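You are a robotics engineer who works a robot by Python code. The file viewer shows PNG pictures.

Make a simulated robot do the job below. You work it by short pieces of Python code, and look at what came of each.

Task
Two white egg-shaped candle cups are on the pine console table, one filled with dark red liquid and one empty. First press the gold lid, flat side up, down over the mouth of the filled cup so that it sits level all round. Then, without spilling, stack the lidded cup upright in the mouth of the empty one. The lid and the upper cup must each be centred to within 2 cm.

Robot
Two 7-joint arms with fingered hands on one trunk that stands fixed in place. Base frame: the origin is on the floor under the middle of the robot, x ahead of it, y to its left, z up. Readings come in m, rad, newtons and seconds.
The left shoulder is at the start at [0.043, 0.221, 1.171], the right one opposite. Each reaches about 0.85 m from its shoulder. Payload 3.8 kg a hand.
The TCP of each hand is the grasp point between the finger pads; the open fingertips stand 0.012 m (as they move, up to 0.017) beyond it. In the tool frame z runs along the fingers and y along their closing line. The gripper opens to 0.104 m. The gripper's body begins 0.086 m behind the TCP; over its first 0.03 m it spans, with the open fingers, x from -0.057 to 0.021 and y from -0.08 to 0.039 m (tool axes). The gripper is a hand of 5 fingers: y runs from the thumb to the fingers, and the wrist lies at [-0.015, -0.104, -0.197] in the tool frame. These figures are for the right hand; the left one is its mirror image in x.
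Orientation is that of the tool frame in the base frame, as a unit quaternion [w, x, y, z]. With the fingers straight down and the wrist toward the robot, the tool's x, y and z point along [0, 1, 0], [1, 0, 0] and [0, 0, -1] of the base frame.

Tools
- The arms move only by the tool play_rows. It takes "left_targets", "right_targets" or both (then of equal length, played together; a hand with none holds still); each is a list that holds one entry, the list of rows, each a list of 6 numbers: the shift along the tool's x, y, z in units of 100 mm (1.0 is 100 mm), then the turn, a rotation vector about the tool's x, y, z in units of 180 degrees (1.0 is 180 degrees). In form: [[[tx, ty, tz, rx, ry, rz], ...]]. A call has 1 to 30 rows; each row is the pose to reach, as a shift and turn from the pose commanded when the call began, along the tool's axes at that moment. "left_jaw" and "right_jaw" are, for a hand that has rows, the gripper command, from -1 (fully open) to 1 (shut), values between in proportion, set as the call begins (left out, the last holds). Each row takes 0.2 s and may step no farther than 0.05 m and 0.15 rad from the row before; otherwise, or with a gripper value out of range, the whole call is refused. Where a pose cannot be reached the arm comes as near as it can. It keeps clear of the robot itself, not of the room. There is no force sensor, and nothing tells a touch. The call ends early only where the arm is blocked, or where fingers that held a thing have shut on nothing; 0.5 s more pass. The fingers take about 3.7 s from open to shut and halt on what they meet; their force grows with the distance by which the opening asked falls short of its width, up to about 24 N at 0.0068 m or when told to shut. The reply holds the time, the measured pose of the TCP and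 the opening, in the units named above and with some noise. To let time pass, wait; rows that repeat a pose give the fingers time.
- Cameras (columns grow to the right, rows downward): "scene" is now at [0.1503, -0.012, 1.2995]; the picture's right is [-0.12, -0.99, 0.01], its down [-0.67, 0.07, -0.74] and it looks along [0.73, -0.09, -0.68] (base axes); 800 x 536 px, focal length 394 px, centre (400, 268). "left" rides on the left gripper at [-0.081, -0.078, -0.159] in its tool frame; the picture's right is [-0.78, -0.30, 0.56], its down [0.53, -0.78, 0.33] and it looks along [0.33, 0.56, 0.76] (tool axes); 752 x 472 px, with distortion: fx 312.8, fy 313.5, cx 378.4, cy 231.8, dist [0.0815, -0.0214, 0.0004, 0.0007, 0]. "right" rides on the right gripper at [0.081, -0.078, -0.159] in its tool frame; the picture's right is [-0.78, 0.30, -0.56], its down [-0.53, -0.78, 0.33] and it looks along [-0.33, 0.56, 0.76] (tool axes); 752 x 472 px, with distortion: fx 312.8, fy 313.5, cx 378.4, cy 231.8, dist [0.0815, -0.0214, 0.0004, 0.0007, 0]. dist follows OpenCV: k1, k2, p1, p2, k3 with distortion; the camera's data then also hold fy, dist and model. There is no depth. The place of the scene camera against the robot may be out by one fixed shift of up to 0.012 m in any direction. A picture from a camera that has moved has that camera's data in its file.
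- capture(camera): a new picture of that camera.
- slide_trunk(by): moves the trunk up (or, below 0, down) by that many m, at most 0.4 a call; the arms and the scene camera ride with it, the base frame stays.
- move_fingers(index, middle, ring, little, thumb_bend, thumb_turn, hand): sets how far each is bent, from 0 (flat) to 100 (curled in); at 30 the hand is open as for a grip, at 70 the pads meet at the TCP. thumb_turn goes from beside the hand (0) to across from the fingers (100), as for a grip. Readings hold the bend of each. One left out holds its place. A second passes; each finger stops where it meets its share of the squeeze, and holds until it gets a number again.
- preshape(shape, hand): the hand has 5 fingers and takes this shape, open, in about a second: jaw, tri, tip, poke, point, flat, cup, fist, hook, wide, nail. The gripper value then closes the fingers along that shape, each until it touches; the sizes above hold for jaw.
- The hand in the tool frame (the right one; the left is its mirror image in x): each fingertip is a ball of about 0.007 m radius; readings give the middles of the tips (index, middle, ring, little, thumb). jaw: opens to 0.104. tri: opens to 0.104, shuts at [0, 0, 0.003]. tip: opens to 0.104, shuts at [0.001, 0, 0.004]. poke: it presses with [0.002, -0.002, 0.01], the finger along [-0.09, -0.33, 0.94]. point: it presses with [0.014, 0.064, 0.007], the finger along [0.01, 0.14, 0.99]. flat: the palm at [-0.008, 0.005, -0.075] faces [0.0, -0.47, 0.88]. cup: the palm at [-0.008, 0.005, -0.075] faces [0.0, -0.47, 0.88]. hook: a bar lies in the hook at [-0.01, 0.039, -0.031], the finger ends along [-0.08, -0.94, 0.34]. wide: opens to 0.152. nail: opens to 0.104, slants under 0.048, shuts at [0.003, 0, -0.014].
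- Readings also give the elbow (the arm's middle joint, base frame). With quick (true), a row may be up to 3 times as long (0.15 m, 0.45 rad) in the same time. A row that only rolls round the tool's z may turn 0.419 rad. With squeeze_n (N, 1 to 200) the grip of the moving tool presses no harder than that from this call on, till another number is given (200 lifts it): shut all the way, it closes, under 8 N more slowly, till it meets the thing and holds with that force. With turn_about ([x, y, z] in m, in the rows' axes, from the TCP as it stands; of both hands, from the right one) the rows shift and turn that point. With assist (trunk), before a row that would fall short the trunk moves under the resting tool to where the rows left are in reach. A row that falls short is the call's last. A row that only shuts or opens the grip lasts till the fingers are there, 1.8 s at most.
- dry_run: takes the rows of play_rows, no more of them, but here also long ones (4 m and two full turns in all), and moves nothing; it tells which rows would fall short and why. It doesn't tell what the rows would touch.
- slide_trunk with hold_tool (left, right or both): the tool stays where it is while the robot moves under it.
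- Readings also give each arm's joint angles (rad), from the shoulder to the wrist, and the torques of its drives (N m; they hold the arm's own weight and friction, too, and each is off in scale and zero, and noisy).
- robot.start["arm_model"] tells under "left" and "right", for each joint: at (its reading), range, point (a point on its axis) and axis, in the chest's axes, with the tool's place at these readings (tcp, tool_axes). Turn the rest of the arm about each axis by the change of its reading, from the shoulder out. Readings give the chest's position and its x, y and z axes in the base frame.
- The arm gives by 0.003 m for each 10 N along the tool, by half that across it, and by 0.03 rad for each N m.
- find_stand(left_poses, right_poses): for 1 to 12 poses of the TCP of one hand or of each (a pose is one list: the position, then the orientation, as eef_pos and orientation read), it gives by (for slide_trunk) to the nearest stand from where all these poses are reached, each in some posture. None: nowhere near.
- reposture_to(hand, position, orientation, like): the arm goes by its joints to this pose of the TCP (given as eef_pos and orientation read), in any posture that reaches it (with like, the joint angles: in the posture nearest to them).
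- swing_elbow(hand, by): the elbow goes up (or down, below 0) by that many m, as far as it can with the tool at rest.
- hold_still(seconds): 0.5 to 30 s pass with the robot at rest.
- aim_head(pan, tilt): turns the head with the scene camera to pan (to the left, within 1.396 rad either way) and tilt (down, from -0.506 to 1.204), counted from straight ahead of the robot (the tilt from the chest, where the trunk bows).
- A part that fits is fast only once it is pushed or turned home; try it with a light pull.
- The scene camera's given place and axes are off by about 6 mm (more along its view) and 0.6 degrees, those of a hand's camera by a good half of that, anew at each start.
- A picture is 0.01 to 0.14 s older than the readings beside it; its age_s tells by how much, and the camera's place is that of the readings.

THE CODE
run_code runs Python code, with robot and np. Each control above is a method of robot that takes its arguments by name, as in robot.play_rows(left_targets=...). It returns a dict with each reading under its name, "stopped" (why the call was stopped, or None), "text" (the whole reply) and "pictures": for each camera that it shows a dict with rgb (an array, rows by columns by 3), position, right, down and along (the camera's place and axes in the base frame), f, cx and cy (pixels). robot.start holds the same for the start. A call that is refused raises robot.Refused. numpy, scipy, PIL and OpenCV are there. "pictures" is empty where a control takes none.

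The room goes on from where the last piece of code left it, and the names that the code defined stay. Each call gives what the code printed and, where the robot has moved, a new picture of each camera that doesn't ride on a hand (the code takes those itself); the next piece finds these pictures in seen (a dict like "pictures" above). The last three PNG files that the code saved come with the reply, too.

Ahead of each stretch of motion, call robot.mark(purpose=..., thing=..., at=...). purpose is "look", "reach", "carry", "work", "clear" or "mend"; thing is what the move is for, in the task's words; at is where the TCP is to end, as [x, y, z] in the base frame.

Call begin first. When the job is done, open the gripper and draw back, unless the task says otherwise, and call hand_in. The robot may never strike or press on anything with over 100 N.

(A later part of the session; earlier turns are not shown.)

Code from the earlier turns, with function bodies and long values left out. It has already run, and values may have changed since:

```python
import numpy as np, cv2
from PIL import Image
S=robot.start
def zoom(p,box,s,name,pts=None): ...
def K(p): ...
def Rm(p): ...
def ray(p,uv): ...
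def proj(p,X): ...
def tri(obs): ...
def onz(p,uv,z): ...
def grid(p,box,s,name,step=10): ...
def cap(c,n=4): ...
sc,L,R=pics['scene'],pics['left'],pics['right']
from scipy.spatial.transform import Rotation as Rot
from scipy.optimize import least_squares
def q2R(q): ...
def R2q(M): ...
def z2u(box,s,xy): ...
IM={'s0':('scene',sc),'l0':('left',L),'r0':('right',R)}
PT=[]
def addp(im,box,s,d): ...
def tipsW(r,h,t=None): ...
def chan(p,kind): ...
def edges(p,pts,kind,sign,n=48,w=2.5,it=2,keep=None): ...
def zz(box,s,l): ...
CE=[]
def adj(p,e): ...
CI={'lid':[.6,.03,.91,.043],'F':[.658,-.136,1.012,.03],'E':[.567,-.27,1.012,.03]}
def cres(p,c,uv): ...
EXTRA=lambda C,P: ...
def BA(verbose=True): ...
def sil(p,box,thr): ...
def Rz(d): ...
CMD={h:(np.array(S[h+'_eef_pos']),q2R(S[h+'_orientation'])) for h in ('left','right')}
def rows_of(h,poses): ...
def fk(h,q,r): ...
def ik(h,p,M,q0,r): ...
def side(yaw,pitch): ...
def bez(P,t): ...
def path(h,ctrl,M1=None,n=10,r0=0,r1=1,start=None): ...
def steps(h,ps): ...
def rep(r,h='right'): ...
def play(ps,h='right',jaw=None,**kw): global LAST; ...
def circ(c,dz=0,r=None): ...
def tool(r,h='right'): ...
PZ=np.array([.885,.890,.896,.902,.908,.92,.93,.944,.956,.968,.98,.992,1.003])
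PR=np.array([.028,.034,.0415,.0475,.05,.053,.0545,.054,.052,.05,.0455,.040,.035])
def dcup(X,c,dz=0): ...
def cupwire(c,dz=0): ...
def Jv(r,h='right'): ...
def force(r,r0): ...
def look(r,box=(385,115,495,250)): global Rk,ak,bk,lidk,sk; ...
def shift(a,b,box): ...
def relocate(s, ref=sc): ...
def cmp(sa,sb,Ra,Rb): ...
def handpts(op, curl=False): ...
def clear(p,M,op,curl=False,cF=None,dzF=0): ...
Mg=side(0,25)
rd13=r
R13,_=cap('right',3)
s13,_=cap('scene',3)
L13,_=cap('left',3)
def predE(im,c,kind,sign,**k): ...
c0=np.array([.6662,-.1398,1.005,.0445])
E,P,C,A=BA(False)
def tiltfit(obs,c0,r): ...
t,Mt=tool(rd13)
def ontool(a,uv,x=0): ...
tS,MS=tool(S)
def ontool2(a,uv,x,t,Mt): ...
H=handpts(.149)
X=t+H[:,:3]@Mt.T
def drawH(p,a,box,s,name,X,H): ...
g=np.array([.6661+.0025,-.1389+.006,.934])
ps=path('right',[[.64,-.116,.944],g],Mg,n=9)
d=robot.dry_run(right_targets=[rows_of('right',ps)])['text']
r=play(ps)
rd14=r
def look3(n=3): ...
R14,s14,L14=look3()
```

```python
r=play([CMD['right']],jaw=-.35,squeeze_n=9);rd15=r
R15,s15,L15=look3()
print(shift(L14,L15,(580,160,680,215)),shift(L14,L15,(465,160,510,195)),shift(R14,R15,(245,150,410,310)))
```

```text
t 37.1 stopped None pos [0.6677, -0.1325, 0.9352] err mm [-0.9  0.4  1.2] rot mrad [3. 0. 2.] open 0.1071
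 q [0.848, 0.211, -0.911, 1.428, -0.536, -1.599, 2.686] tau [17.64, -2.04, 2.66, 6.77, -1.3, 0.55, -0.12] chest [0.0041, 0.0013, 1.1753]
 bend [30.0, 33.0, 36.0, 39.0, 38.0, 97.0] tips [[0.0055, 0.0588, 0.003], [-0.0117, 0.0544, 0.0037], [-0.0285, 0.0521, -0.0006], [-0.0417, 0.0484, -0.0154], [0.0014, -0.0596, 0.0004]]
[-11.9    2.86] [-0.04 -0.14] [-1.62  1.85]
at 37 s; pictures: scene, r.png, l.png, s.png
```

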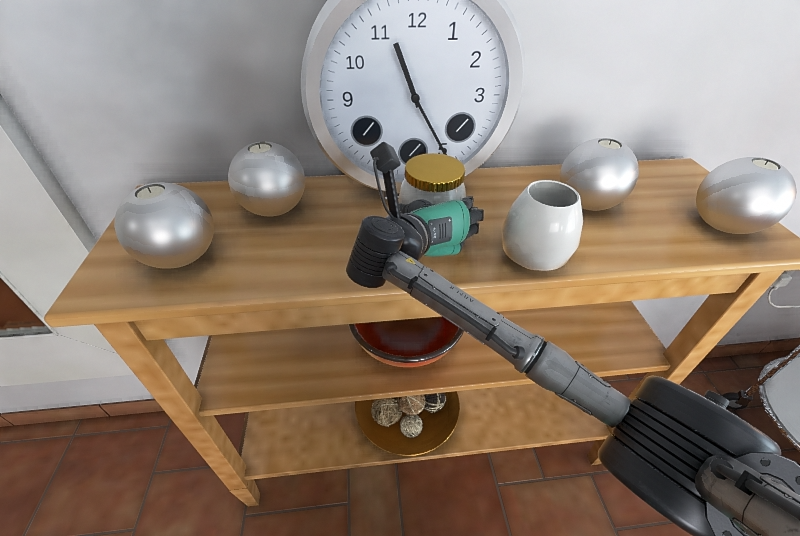

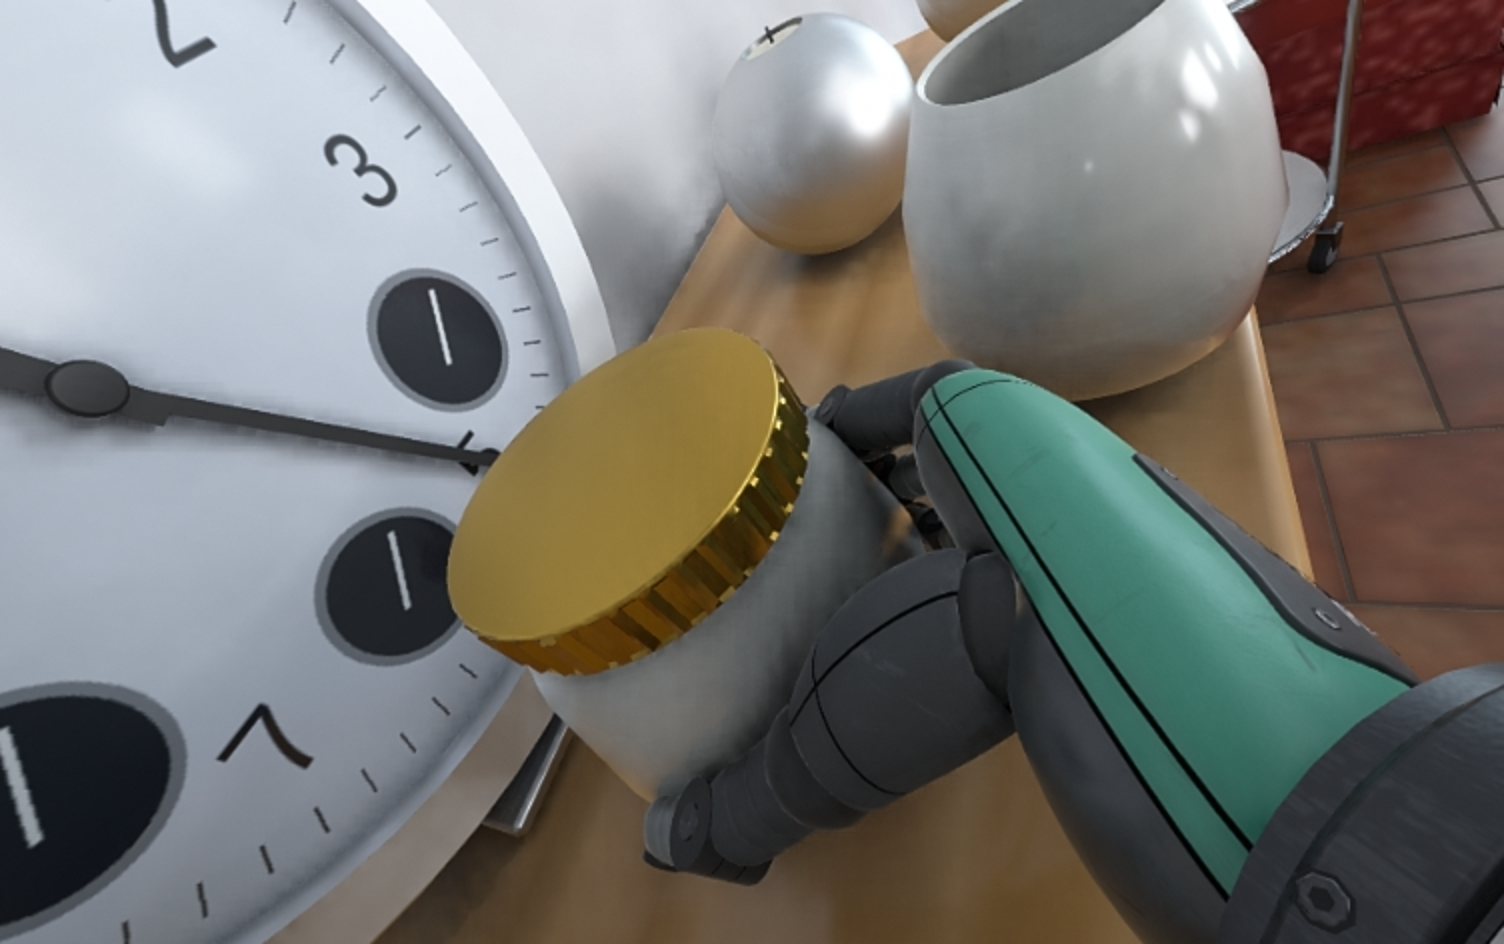

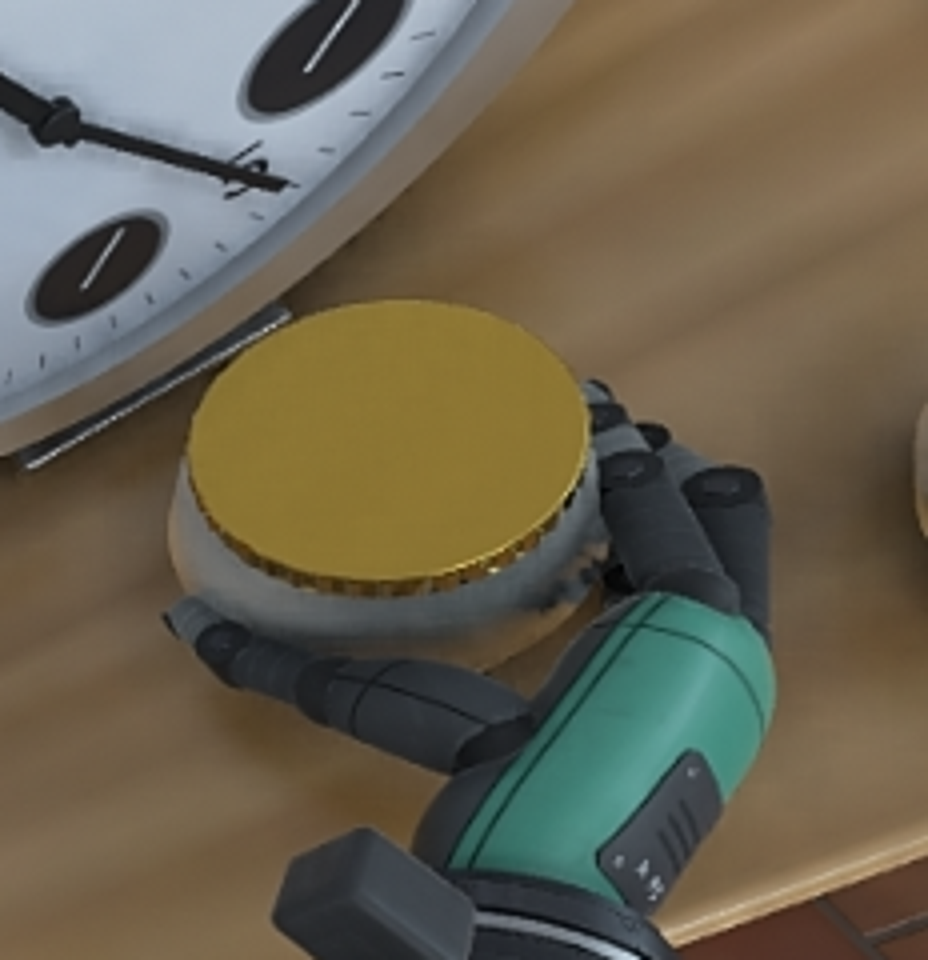

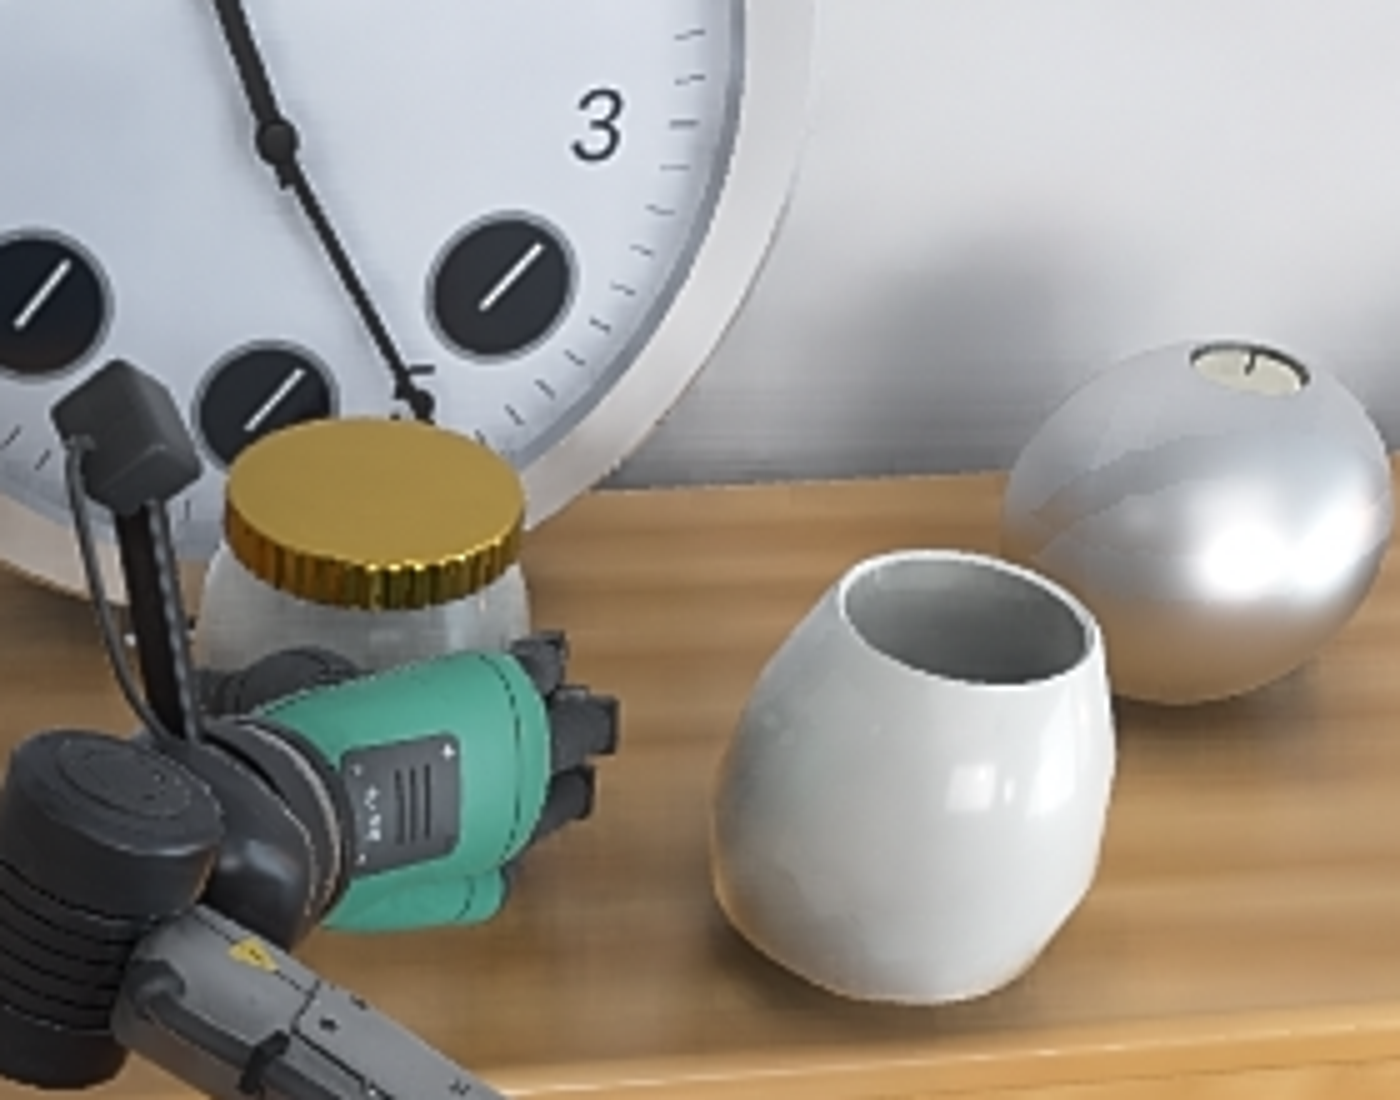

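```python
tt=np.linspace(0,2*np.pi,120)
def lidX(x,r=.0442,dz=0): return x[:3]+np.c_[r*np.cos(tt),r*np.sin(tt),0*tt+dz]@Rot.from_rotvec([x[3],x[4],0]).as_matrix().T
def lres(a,x,uv,r=.0442):
    Mx=Rot.from_rotvec([x[3],x[4],0]).as_matrix();q=dict(a);q['position']=Mx.T@(a['position']-x[:3]);q['right'],q['down'],q['along']=Rm(a)@Mx
    return cres(q,np.array([0,0,0,r]),uv)
def lidfit(views,x0,ws=(7,3,2)):
    x=np.array(x0,float)
    for w in ws:
        obs=[]
        for p,a in views:
            h,wd=p['rgb'].shape[:2];sc_=1.0 if np.linalg.norm(a['position']-x[:3])<.3 else .45
            obs.append((a,edges(p,proj(a,lidX(x)),'gold',-1,n=72,w=max(w*sc_,1.5),it=1,keep=lambda u:3<u[0]<wd-4 and 3<u[1]<h-4)))
        def f(y):
            return np.concatenate([lres(adj(a,np.r_[y[5+3*i:8+3*i],0,0,0]),y,uv) for i,(a,uv) in enumerate(obs)]+[y[5:]/.001])
        o=least_squares(f,np.r_[x,np.zeros(3*len(obs))],x_scale=.01,loss='cauchy',f_scale=.6);x=o.x[:5]
    print('lid',x[:3].round(4),'tilt deg',np.degrees(x[3:]).round(2),'med res',np.median(np.abs(o.fun)).round(2));return x
def V(Rr,s,l=None): return [(Rr,adj(Rr,E['right'])),(s,adj(s,E['scene']))]+([(l,adj(l,E['left']))] if l else [])
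x14=lidfit(V(R14,s14,L14),[.6647,-.1387,1.004,0,0])
x15=lidfit(V(R15,s15,L15),[.668,-.130,1.004,0,0])
r=play([CMD['right']],jaw=-.22,squeeze_n=22);rd16=r
R16,s16,L16=look3()
x16=lidfit(V(R16,s16,L16),x15)
```

```text
lid [ 0.664  -0.1385  1.004 ] tilt deg [ 0.65 -1.01] med res 0.16
lid [ 0.6682 -0.1305  1.0041] tilt deg [ 0.66 -1.17] med res 0.16
t 37.8 stopped None pos [0.6673, -0.133, 0.9353] err mm [-1.3 -0.1  1.3] rot mrad [ 3. -2.  2.] open 0.1058
 q [0.848, 0.211, -0.909, 1.429, -0.536, -1.6, 2.686] tau [16.63, -1.79, 3.11, 5.99, -0.86, 1.0, -0.27] chest [0.0027, -0.0, 1.1753]
 bend [30.0, 34.0, 36.0, 38.0, 38.0, 97.0] tips [[0.0055, 0.0588, 0.003], [-0.0104, 0.0531, 0.0049], [-0.0285, 0.0521, -0.0006], [-0.0423, 0.0502, -0.0143], [0.0003, -0.0597, -0.0001]]
lid [ 0.6687 -0.1301  1.0043] tilt deg [ 0.33 -0.7 ] med res 0.15
at 38 s; pictures: scene, r.png, l.png, s.png
```

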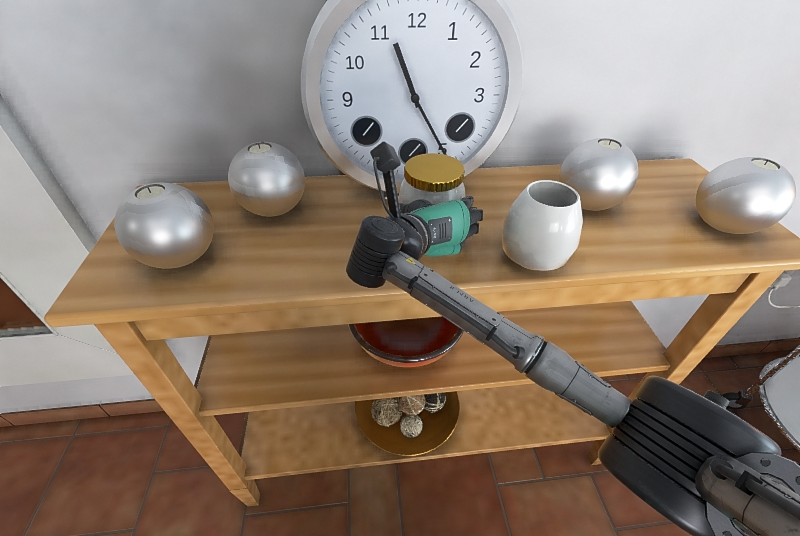

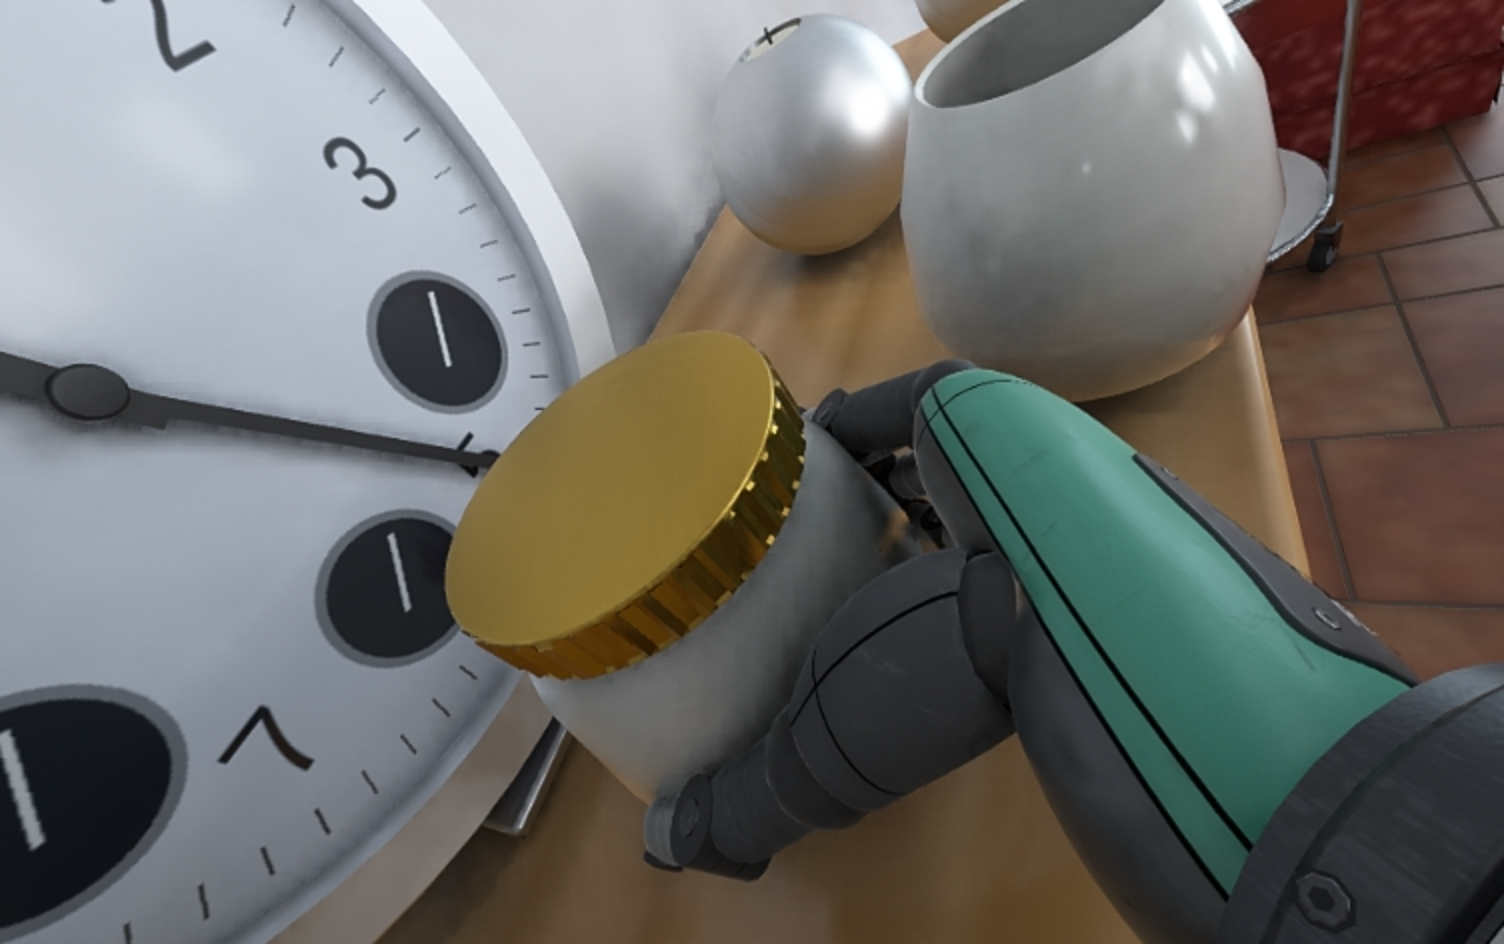

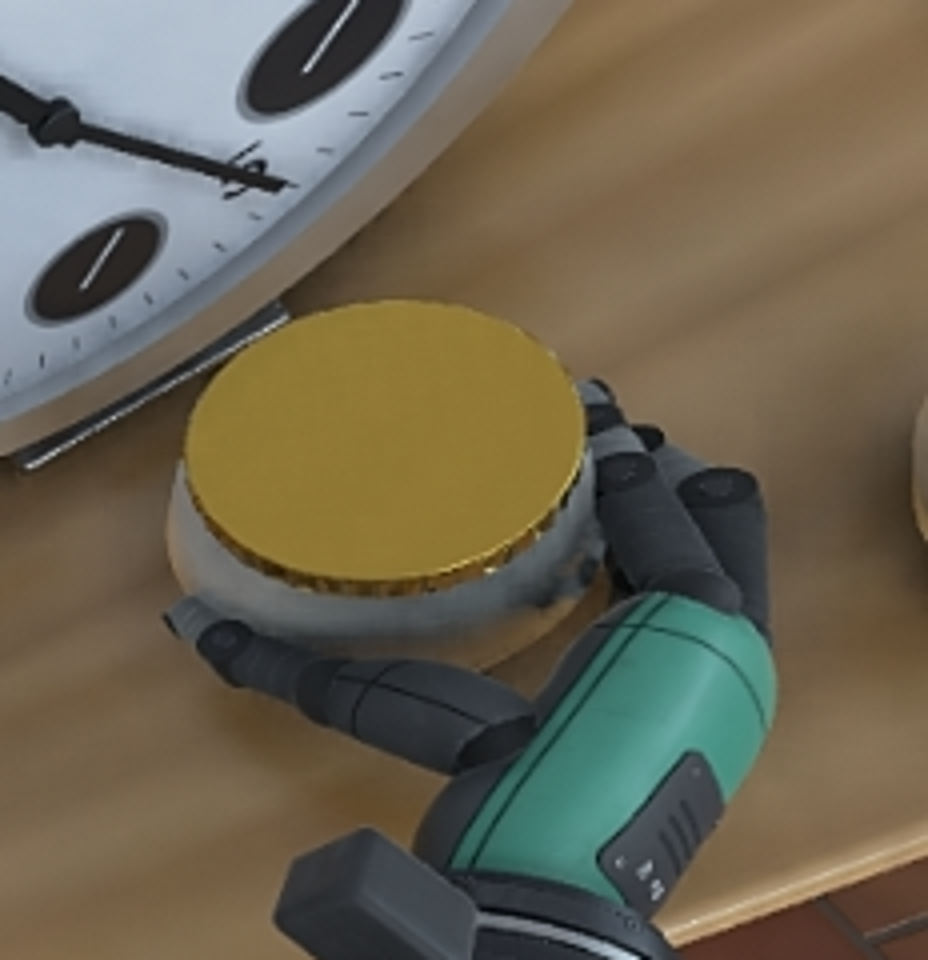

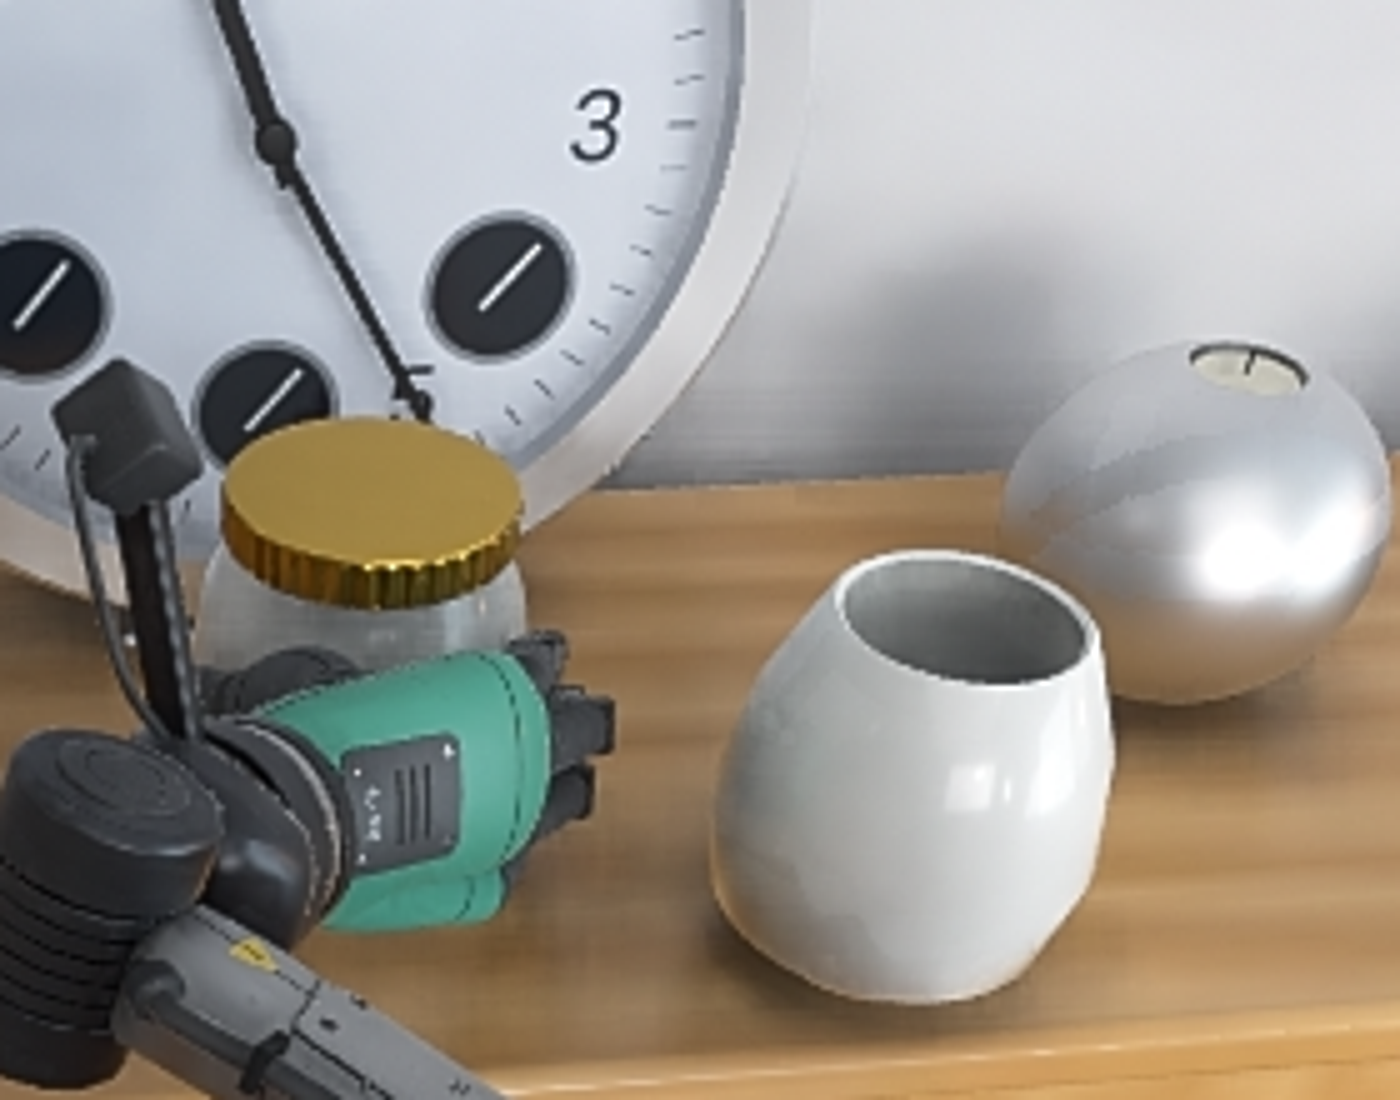

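```python
robot.mark(purpose='carry',thing='lidded cup',at=[.583,-.282,1.048])
p=CMD['right'][0]
r=play(path('right',[p+[-.001,0,.016]],n=5));rd17=r;print('F',force(r,rd14).round(1))
R17,s17,L17=look3()
x17=lidfit(V(R17,s17,L17),x16+[0,0,.012,0,0])
print(shift(R16,R17,(290,190,398,300)))
```

```text
t 40.1 stopped None pos [0.6672, -0.1308, 0.9503] err mm [-0.4  2.1  0.3] rot mrad [-1.  3.  2.] open 0.1047
 q [0.86, 0.209, -0.897, 1.459, -0.532, -1.625, 2.649] tau [25.2, -0.78, 4.87, 11.06, -3.79, 0.7, 0.12] chest [0.004, -0.0006, 1.1757]
 bend [31.0, 33.0, 37.0, 38.0, 38.0, 98.0] tips [[0.0058, 0.0584, 0.0027], [-0.0104, 0.0548, 0.0045], [-0.0282, 0.0513, -0.0001], [-0.0423, 0.0502, -0.0143], [-0.0009, -0.0614, 0.0]]
F [ -0.2  -0.3 -10.5]
lid [ 0.6698 -0.1311  1.0141] tilt deg [ 3.27 -1.96] med res 0.44
[ -11.85 -136.54]
at 40 s; pictures: scene, r.png, l.png, s.png
```

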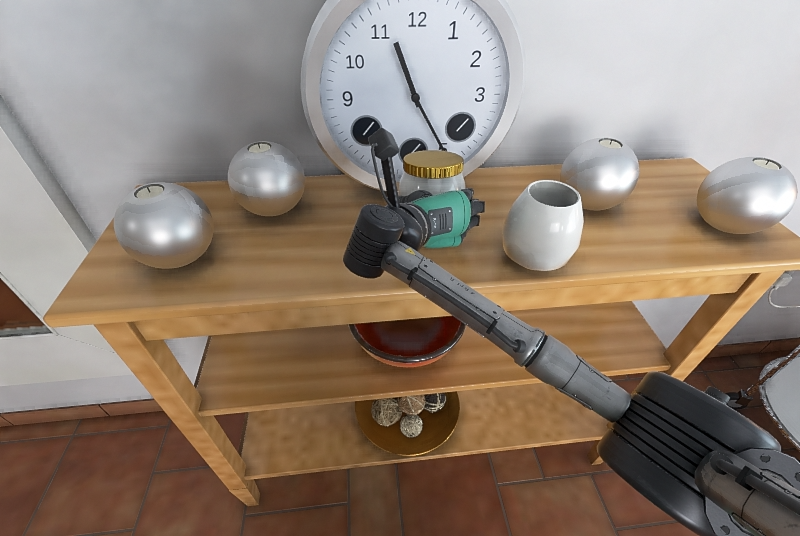

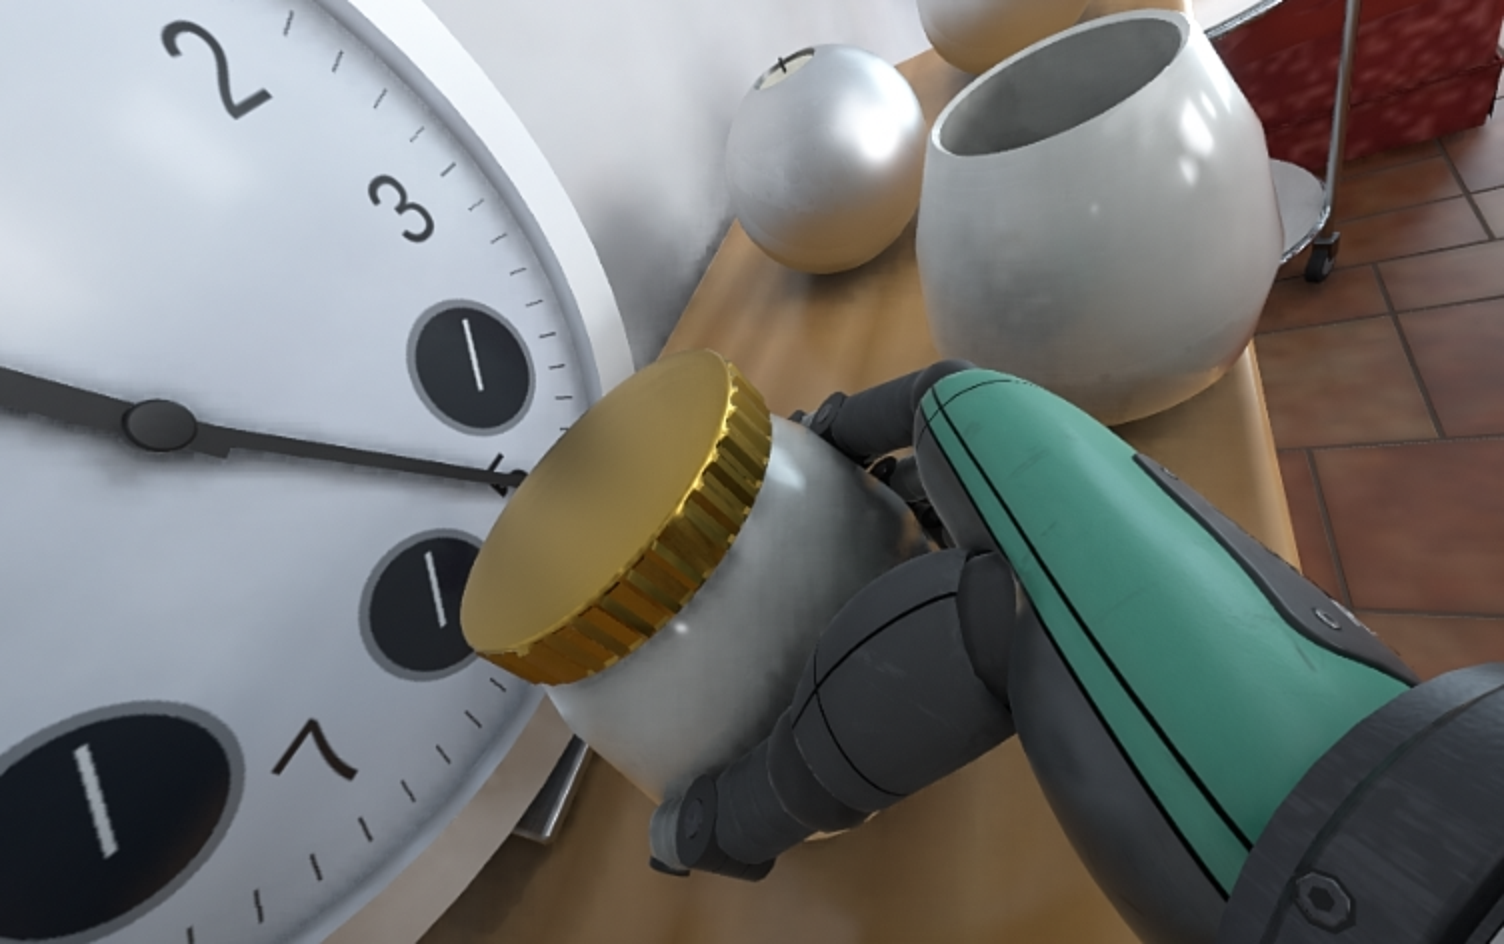

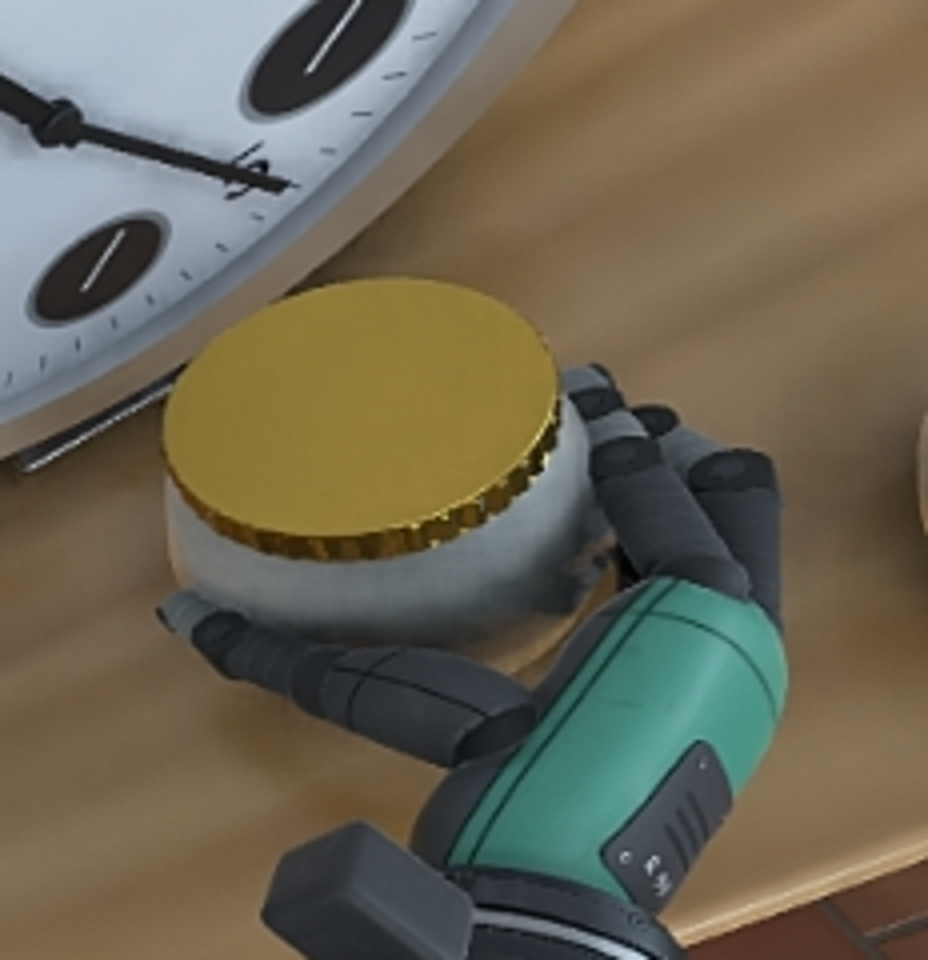

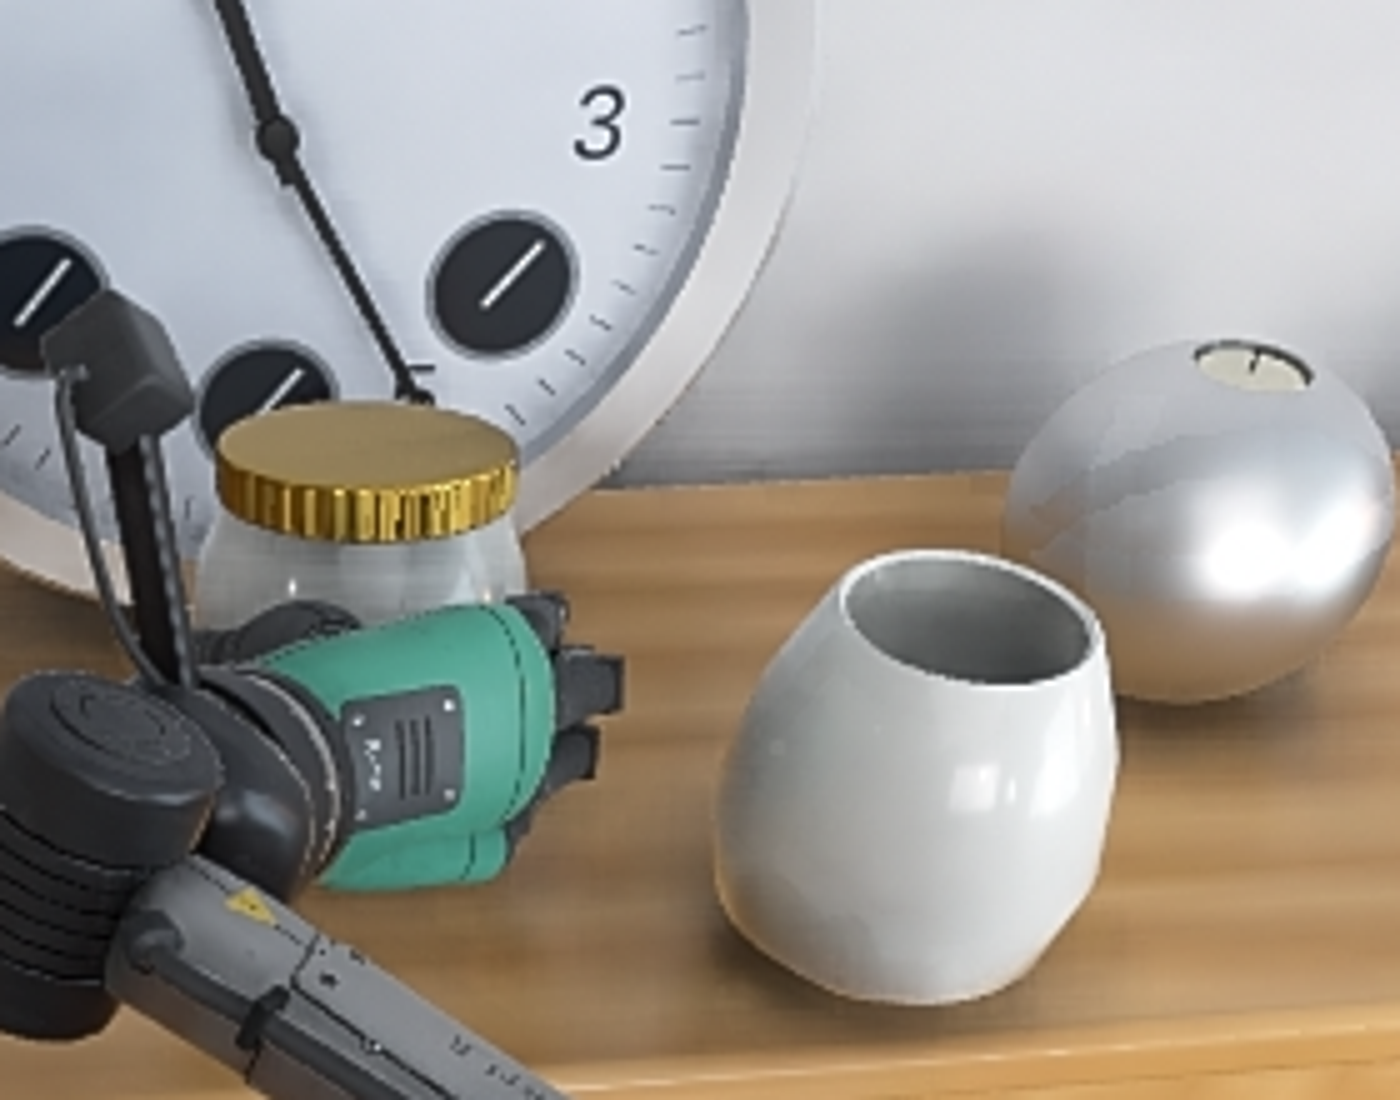

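```python
def lidinit(obs,x0):
    o=least_squares(lambda x:np.concatenate([lres(a,x,np.array(uv)) for a,uv in obs]),x0,x_scale=.01);return o.x
v=V(R17,s17,L17)
x17=lidinit([(v[0][1],zz((0,0),2,[(700,349),(728,380),(715,440),(670,520),(590,605),(500,651),(462,615),(500,510),(600,400)])),(v[1][1],zz((360,70),5,[(217,445),(290,408),(380,402),(480,420),(519,452),(450,486),(350,488),(260,473)])),(v[2][1],zz((520,90),4,[(164,430),(240,318),(390,278),(520,320),(560,400),(490,495),(340,537),(210,505)]))],x16)
x17=lidfit(v,x17,ws=(3,2))
def axis(x): return Rot.from_rotvec([x[3],x[4],0]).apply([0,0,1])
def base(x): return x[:3]-axis(x)*.1205
print('base',base(x17).round(4),'was',base(x16).round(4))
print(np.array(rd17['right_joint torques'])-rd14['right_joint torques'],Jv(rd17)[:,2].round(3))
def cupW(x): 
    Mx=Rot.from_rotvec([x[3],x[4],0]).as_matrix()
    return np.concatenate([x[:3]+np.c_[r*np.cos(tt),r*np.sin(tt),0*tt+z-1.005]@Mx.T for z,r in zip(PZ,PR)])
for x,r in((x16,rd16),(x17,rd17)):
    Mx=Rot.from_rotvec([x[3],x[4],0]).as_matrix();T=(tipsW(r,'right')-base(x))@Mx;print('tips in cup frame r,az,h',np.c_[np.linalg.norm(T[:,:2],axis=1),np.degrees(np.arctan2(T[:,1],T[:,0])),T[:,2]].round(3))
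Rb,_=cap('right',3);print('still',np.abs(Rb['rgb'].astype(int)-R17['rgb'])[170:340,230:390].mean())
zoom(R17,(430,0,670,230),5,'r.png',[(proj(v[0][1],np.concatenate([circ(np.r_[C['E'][:2],z-.001,r]) for z,r in zip(PZ,PR)])),(0,0,255))]);
```

```text
lid [ 0.6793 -0.1286  1.0122] tilt deg [ 0.32 10.25] med res 0.18
base [ 0.6578 -0.1279  0.8936] was [ 0.6702 -0.1294  0.8838]
[ 7.36  0.42  1.58  3.56 -2.09  0.69  0.15] [ 0.623 -0.067  0.189  0.315 -0.203  0.058  0.036]
tips in cup frame r,az,h [[ 6.20000e-02 -8.72580e+01  5.50000e-02]
 [ 5.60000e-02 -9.22330e+01  4.00000e-02]
 [ 5.70000e-02 -1.05118e+02  2.60000e-02]
 [ 6.30000e-02 -1.21848e+02  2.00000e-02]
 [ 5.60000e-02  9.23600e+01  5.20000e-02]]
tips in cup frame r,az,h [[ 6.10000e-02 -8.68990e+01  6.30000e-02]
 [ 5.70000e-02 -8.91350e+01  4.70000e-02]
 [ 5.50000e-02 -9.85890e+01  3.10000e-02]
 [ 5.90000e-02 -1.15693e+02  2.10000e-02]
 [ 5.90000e-02  9.11200e+01  5.60000e-02]]
still 1.7235416666666667
at 40 s; pictures: r.png
```

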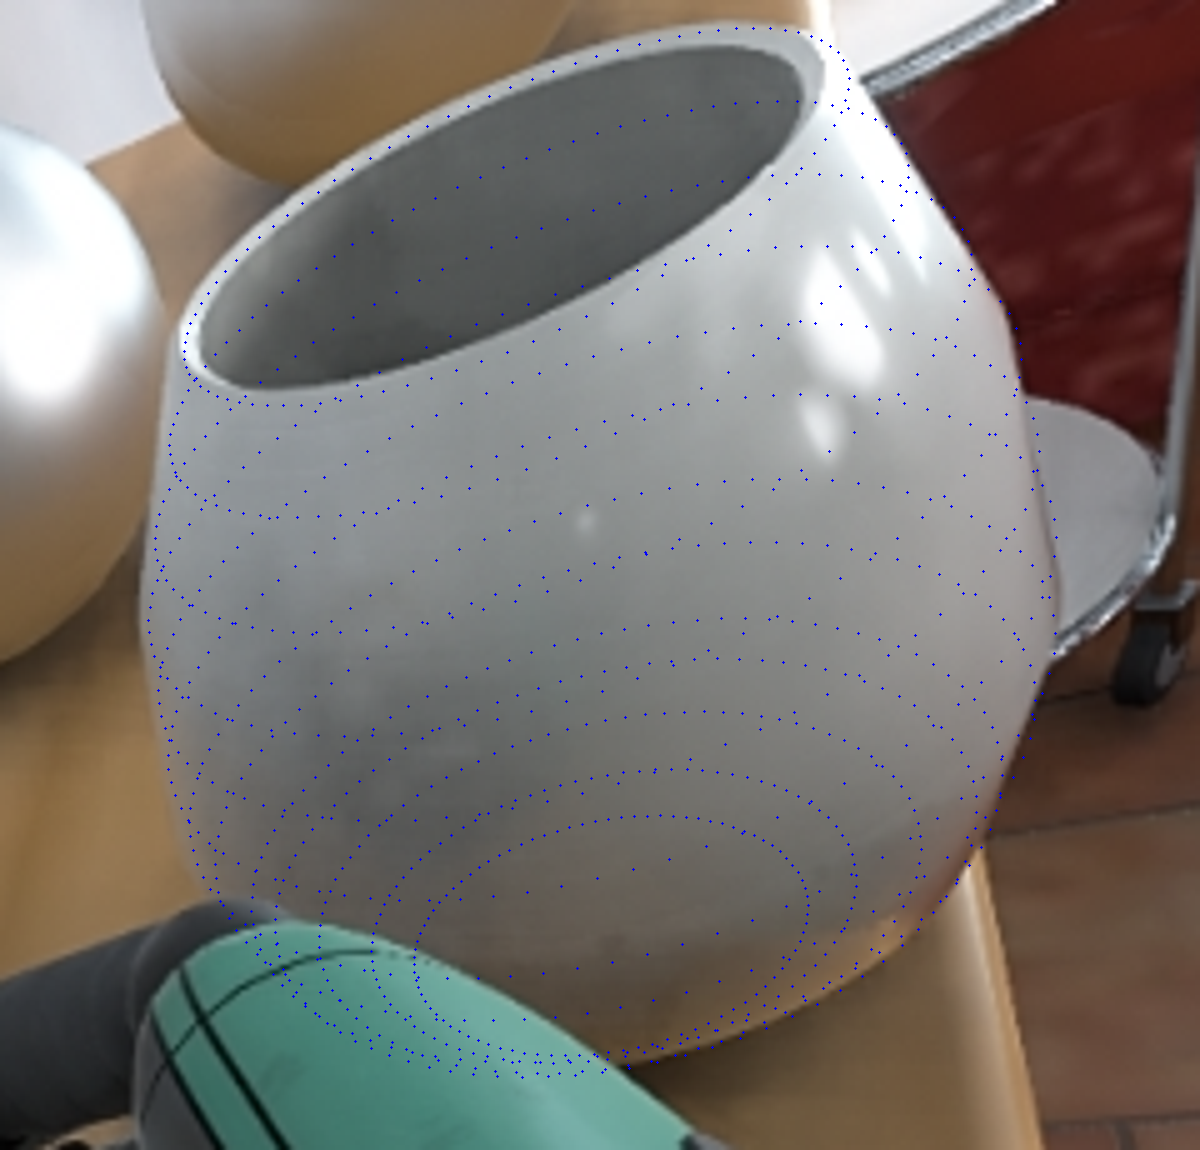

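```python
p=CMD['right'][0];ps=path('right',[p+[-.002,0,.006]],side(0,14),n=6)
d=robot.dry_run(right_targets=[rows_of('right',ps)])['text'];assert 'every row' in d,d
r=play(ps,jaw=0,squeeze_n=200);rd18=r;print('F',force(r,rd14).round(1))
R18,s18,L18=look3()
def carry_pred(x,a0,a1):
    Mx=Rm(a1).T@Rm(a0);c=a1['position']+Mx@(x[:3]-a0['position']);ax=Mx@axis(x);rv=np.cross([0,0,1],ax);rv*=np.arcsin(np.linalg.norm(rv))/max(np.linalg.norm(rv),1e-9)
    return np.r_[c,rv[:2]]
xp=carry_pred(x17,adj(R17,E['right']),adj(R18,E['right']));print('if rigid',xp[:3].round(4),np.degrees(xp[3:]).round(2))
x18=lidfit(V(R18,s18,L18),xp)
```

```text
t 41.6 stopped None pos [0.6659, -0.1321, 0.9559] err mm [ 0.3  0.8 -0.1] rot mrad [-4. -1. -1.] open 0.0983
 q [0.833, 0.243, -0.962, 1.461, -0.67, -1.573, 2.843] tau [23.74, -1.03, 4.79, 10.53, -4.09, 0.58, 0.11] chest [0.004, -0.0006, 1.1757]
 bend [32.0, 32.0, 35.0, 38.0, 38.0, 98.0] tips [[0.0054, 0.0573, 0.0025], [-0.012, 0.0568, 0.0042], [-0.0276, 0.0518, 0.0002], [-0.0423, 0.0502, -0.0143], [-0.0013, -0.0579, 0.0007]]
F [ -0.3  -0.4 -10.4]
if rigid [ 0.6641 -0.1288  1.0178] [ 0.31 -1.  ]
lid [ 0.6641 -0.1324  1.0194] tilt deg [ 0.52 -1.64] med res 0.18
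at 42 s; pictures: scene, r.png, l.png, s.png
```

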